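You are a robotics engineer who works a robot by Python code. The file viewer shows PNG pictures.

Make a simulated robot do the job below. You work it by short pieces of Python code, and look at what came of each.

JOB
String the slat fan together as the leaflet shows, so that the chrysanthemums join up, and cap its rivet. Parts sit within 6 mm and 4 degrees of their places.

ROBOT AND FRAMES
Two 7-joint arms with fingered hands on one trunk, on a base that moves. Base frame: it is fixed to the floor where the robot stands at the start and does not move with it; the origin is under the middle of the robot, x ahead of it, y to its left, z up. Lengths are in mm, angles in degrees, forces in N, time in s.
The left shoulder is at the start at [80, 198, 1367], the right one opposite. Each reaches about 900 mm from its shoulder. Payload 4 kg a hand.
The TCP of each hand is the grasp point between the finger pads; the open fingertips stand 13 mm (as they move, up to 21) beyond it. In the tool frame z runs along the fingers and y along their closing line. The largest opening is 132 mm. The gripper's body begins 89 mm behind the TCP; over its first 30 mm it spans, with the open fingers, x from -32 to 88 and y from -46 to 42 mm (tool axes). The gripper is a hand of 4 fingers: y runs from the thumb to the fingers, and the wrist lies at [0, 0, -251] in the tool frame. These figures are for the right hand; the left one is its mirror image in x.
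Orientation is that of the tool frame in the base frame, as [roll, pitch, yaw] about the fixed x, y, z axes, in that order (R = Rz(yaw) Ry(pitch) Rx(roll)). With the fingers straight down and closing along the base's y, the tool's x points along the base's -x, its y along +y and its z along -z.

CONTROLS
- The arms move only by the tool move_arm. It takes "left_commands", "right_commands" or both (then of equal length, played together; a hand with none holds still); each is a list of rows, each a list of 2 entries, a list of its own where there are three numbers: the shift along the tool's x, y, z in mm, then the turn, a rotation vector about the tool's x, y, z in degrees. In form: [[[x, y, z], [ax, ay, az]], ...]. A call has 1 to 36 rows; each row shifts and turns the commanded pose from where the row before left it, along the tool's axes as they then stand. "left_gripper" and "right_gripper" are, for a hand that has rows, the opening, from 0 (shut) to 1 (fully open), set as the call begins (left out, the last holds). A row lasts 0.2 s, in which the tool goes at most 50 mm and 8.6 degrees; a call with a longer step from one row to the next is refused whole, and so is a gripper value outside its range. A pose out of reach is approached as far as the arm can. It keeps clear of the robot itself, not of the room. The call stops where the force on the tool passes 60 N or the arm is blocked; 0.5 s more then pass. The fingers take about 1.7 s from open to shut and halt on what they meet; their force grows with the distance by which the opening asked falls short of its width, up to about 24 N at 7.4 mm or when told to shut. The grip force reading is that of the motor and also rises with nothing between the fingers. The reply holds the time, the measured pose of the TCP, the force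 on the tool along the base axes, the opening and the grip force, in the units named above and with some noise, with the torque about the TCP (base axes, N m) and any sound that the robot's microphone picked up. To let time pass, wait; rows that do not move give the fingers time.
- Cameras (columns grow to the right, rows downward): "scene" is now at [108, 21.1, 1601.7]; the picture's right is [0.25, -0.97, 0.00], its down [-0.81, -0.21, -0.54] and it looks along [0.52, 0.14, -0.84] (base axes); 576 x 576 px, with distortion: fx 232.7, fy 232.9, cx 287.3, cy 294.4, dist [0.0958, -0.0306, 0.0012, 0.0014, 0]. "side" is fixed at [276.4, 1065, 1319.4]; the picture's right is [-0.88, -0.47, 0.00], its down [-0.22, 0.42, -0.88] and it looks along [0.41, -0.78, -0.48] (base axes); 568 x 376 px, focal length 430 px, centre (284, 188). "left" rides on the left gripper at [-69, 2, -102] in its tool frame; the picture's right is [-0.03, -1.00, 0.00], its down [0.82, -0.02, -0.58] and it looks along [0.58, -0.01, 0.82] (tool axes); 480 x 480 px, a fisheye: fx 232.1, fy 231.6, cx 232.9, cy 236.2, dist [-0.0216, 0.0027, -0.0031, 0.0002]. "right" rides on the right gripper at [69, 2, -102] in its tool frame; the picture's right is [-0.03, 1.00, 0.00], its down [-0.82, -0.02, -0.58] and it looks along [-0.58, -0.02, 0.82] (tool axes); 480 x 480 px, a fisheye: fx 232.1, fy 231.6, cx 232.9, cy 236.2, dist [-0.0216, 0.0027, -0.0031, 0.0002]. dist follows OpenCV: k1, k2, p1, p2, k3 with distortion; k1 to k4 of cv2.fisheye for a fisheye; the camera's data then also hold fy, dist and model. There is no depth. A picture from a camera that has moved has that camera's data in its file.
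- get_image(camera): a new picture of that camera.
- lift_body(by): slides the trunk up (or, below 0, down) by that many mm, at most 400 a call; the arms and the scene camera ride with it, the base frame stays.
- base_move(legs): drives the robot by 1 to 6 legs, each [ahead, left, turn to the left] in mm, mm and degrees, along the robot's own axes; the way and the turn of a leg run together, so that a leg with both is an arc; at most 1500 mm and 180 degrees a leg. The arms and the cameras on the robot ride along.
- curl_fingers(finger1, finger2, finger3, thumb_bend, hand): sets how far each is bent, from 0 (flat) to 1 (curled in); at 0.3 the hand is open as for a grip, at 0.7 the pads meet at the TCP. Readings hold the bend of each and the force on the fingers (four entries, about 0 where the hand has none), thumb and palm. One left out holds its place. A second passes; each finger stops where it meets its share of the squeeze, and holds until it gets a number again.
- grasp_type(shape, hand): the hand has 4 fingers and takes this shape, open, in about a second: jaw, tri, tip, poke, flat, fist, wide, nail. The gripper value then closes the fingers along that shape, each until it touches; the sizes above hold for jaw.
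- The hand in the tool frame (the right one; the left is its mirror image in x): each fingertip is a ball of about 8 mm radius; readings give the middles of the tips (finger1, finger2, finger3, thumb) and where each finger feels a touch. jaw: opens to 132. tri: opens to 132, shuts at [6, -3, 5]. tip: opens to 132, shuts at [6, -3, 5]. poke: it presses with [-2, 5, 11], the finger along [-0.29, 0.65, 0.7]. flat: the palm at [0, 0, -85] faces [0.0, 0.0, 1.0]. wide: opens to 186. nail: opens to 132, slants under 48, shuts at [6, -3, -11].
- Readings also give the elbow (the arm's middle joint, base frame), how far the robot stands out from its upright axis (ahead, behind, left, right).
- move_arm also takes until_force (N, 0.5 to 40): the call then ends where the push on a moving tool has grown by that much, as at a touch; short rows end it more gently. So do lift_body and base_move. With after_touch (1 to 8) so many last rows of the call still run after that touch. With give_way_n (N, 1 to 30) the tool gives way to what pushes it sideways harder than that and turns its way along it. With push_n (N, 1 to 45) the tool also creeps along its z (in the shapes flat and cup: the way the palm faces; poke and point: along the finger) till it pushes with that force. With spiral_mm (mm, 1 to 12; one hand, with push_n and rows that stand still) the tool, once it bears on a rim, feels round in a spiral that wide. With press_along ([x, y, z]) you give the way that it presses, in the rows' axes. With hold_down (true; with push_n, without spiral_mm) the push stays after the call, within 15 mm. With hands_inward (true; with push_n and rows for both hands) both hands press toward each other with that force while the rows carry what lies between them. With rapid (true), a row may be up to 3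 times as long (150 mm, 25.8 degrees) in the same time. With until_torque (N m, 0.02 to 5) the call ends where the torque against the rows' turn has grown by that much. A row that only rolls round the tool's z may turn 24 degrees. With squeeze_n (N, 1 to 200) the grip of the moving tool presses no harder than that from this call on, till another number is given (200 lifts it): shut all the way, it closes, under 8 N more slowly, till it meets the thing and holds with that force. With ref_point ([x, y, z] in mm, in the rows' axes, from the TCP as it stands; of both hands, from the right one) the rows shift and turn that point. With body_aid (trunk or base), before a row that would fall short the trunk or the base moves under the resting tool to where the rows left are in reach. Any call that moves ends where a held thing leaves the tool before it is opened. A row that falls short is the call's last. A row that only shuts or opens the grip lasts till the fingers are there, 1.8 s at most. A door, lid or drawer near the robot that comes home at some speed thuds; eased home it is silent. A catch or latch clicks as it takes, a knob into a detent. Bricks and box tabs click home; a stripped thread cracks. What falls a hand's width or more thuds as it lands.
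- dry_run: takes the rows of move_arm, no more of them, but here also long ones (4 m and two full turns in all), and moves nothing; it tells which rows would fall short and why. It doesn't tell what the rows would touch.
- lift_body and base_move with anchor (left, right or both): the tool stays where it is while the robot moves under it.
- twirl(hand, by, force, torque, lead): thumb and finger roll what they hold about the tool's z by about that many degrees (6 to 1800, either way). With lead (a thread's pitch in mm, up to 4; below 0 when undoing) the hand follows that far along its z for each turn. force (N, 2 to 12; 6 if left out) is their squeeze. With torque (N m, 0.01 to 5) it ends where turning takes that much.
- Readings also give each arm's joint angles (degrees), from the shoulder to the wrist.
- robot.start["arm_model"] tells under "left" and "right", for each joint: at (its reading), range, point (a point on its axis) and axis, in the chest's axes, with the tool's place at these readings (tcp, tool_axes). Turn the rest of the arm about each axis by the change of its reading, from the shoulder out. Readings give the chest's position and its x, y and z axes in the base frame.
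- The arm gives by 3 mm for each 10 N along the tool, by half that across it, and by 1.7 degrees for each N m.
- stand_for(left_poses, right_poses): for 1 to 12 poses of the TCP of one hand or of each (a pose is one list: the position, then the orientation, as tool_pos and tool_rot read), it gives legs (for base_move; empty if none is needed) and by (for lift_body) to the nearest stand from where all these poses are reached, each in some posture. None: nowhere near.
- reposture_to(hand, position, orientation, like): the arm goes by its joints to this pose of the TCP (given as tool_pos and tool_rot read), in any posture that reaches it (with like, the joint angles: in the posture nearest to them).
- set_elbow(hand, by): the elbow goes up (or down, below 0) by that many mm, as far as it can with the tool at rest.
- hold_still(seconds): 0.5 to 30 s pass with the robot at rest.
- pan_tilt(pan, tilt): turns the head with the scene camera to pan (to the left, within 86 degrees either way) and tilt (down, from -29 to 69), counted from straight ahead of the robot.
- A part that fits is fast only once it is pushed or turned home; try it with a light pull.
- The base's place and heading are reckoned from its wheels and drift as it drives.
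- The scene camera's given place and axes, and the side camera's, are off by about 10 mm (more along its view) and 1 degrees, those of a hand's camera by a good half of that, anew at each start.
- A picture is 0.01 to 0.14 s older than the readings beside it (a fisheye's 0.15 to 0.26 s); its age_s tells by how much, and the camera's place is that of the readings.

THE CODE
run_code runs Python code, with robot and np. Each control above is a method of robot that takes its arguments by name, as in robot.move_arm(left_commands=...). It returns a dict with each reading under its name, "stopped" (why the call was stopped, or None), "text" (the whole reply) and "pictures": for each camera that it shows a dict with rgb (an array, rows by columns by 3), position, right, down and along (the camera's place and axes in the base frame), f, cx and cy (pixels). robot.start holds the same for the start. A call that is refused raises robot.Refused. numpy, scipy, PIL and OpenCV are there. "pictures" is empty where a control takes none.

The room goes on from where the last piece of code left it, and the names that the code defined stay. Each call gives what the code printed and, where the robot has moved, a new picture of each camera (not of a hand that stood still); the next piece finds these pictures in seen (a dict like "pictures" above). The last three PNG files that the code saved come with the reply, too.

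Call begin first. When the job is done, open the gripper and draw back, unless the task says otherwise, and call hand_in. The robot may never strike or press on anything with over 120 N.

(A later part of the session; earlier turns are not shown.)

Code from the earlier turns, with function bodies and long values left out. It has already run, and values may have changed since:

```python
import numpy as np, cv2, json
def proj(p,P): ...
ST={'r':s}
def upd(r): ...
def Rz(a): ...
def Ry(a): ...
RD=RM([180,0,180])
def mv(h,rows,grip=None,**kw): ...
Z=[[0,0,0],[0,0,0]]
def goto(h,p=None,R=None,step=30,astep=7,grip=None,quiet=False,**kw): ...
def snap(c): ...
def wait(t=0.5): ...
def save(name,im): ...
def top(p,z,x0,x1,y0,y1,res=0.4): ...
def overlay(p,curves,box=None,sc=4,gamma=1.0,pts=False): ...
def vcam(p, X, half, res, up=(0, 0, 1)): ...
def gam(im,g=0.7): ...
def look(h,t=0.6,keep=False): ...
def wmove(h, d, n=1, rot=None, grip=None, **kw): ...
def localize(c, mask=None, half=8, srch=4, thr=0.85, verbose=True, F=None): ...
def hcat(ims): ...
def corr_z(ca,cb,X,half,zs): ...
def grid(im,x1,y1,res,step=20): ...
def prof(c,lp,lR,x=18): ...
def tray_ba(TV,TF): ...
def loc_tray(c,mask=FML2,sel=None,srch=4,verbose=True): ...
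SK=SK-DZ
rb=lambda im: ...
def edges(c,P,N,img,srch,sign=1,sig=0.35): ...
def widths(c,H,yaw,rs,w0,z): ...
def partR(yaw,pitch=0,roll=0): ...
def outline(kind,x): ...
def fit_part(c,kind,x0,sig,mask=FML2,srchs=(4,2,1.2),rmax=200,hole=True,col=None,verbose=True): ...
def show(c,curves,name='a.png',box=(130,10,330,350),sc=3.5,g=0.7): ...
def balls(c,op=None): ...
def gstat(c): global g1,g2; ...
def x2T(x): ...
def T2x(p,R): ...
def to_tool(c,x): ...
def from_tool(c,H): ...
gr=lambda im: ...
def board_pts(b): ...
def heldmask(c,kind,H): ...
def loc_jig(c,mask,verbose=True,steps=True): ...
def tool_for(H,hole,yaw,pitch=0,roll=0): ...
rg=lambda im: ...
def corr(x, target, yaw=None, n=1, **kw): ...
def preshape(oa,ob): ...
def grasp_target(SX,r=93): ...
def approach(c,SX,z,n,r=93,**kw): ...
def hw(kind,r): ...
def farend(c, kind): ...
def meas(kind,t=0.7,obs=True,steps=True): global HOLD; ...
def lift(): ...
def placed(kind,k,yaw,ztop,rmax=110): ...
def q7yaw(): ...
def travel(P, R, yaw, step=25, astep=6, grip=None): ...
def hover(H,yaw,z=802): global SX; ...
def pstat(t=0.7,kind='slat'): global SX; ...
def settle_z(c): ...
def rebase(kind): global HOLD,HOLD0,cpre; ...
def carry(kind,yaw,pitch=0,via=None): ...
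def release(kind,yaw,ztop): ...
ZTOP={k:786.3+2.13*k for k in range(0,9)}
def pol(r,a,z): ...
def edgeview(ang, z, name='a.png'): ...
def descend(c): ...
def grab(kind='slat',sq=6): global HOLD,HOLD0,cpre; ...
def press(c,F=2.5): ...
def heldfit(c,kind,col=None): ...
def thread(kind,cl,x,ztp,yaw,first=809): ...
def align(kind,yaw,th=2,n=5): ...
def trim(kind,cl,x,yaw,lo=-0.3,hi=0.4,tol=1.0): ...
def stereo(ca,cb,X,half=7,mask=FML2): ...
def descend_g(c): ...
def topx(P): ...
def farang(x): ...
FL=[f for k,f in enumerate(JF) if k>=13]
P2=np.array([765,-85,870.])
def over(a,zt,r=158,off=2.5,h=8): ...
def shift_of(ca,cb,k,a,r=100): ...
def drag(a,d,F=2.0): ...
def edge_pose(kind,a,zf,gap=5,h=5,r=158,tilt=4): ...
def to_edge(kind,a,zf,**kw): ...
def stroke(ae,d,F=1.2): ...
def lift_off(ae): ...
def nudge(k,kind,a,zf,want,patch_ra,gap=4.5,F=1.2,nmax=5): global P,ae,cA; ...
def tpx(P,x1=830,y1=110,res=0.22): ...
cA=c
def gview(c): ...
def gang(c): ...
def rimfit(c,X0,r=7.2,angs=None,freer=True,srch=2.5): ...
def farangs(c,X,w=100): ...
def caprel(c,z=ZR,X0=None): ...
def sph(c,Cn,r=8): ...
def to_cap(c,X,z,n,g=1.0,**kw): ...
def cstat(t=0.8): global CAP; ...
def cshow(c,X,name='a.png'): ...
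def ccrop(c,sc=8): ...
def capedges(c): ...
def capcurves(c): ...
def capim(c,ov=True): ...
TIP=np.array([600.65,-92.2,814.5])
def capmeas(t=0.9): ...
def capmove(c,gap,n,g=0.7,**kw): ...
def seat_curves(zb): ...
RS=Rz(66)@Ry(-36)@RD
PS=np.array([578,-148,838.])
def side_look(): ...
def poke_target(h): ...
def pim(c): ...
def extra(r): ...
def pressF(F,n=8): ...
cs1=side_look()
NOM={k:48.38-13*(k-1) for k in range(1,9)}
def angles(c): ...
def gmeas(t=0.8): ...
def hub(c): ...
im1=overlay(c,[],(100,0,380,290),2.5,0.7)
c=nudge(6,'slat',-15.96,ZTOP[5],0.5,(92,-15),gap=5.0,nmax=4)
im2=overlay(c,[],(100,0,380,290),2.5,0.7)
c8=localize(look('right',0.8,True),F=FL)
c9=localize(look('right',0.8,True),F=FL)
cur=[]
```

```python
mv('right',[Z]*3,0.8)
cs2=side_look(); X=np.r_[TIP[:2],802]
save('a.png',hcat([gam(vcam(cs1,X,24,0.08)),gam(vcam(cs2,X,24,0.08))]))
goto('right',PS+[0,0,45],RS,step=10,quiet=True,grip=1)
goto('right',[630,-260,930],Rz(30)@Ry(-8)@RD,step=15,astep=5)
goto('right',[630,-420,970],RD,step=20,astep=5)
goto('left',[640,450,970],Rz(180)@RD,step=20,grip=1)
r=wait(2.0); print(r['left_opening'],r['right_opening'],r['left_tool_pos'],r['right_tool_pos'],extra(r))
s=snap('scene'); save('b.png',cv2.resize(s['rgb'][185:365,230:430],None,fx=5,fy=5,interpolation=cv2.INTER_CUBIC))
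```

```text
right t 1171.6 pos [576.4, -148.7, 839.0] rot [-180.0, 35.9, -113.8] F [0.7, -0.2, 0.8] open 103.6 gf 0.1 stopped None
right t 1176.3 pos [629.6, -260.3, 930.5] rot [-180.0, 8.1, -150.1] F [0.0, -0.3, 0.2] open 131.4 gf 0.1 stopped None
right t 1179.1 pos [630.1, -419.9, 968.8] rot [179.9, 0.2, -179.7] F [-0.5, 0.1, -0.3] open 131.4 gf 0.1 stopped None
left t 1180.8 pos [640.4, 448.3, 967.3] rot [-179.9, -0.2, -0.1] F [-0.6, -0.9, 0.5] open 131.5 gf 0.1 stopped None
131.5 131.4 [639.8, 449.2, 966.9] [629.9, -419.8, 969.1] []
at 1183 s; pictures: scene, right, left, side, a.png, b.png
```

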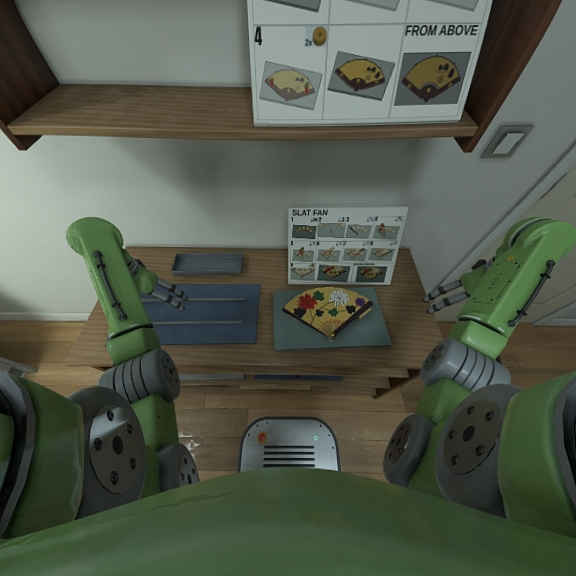

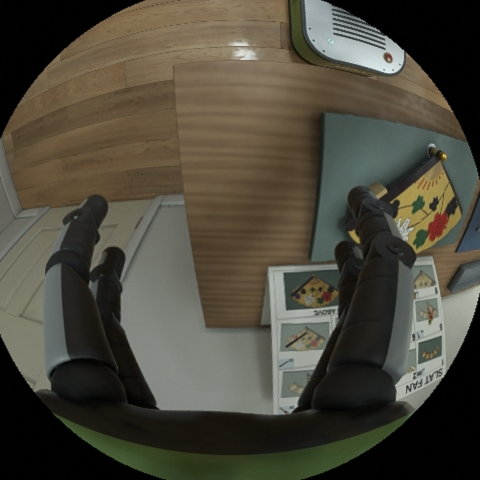

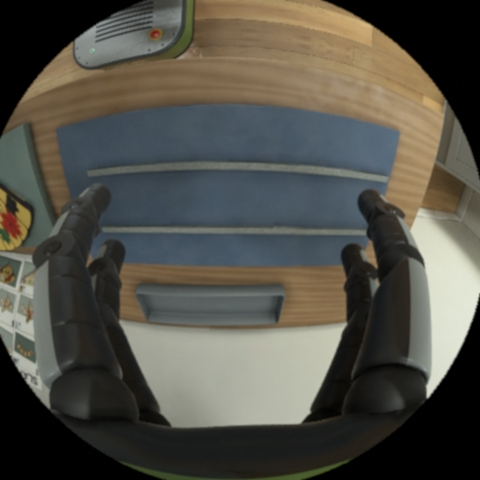

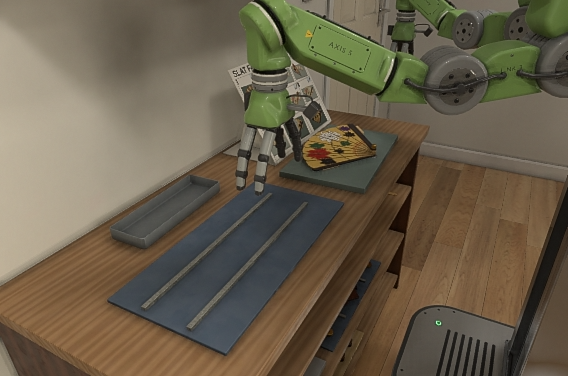

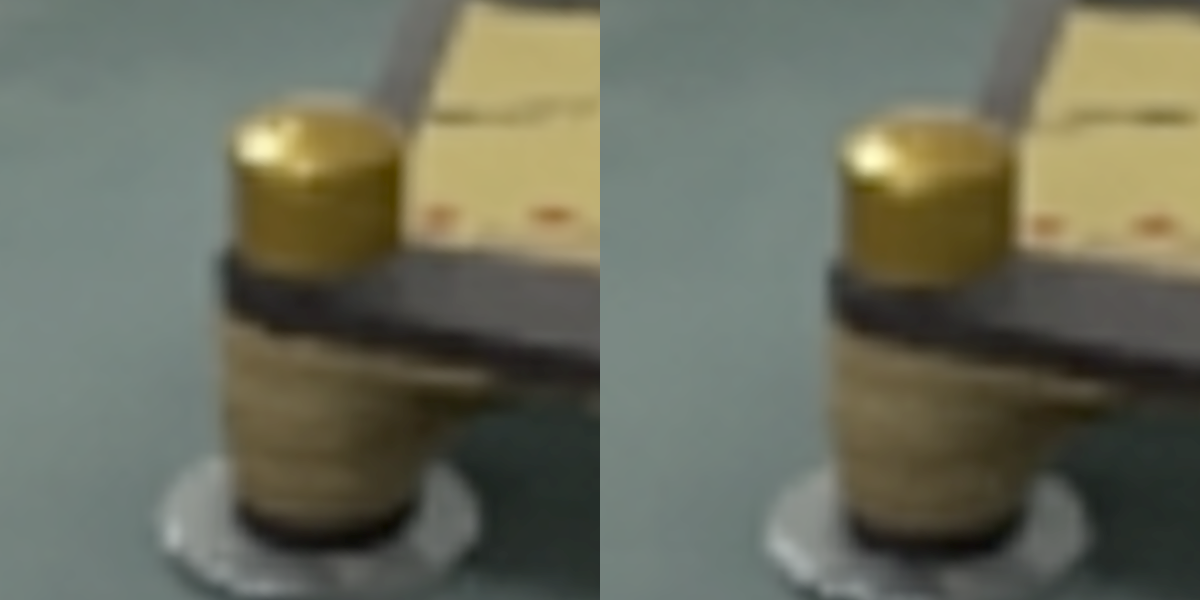

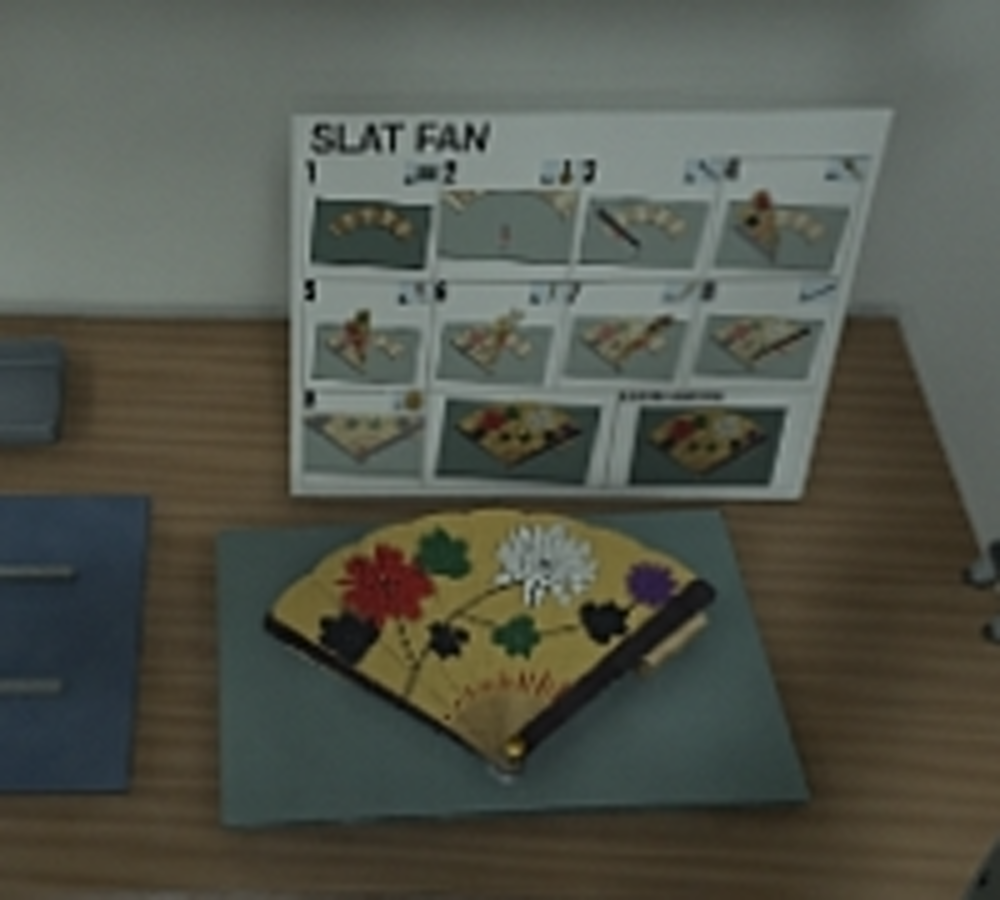

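Request:
hand_in()

```text
Handed in.
```

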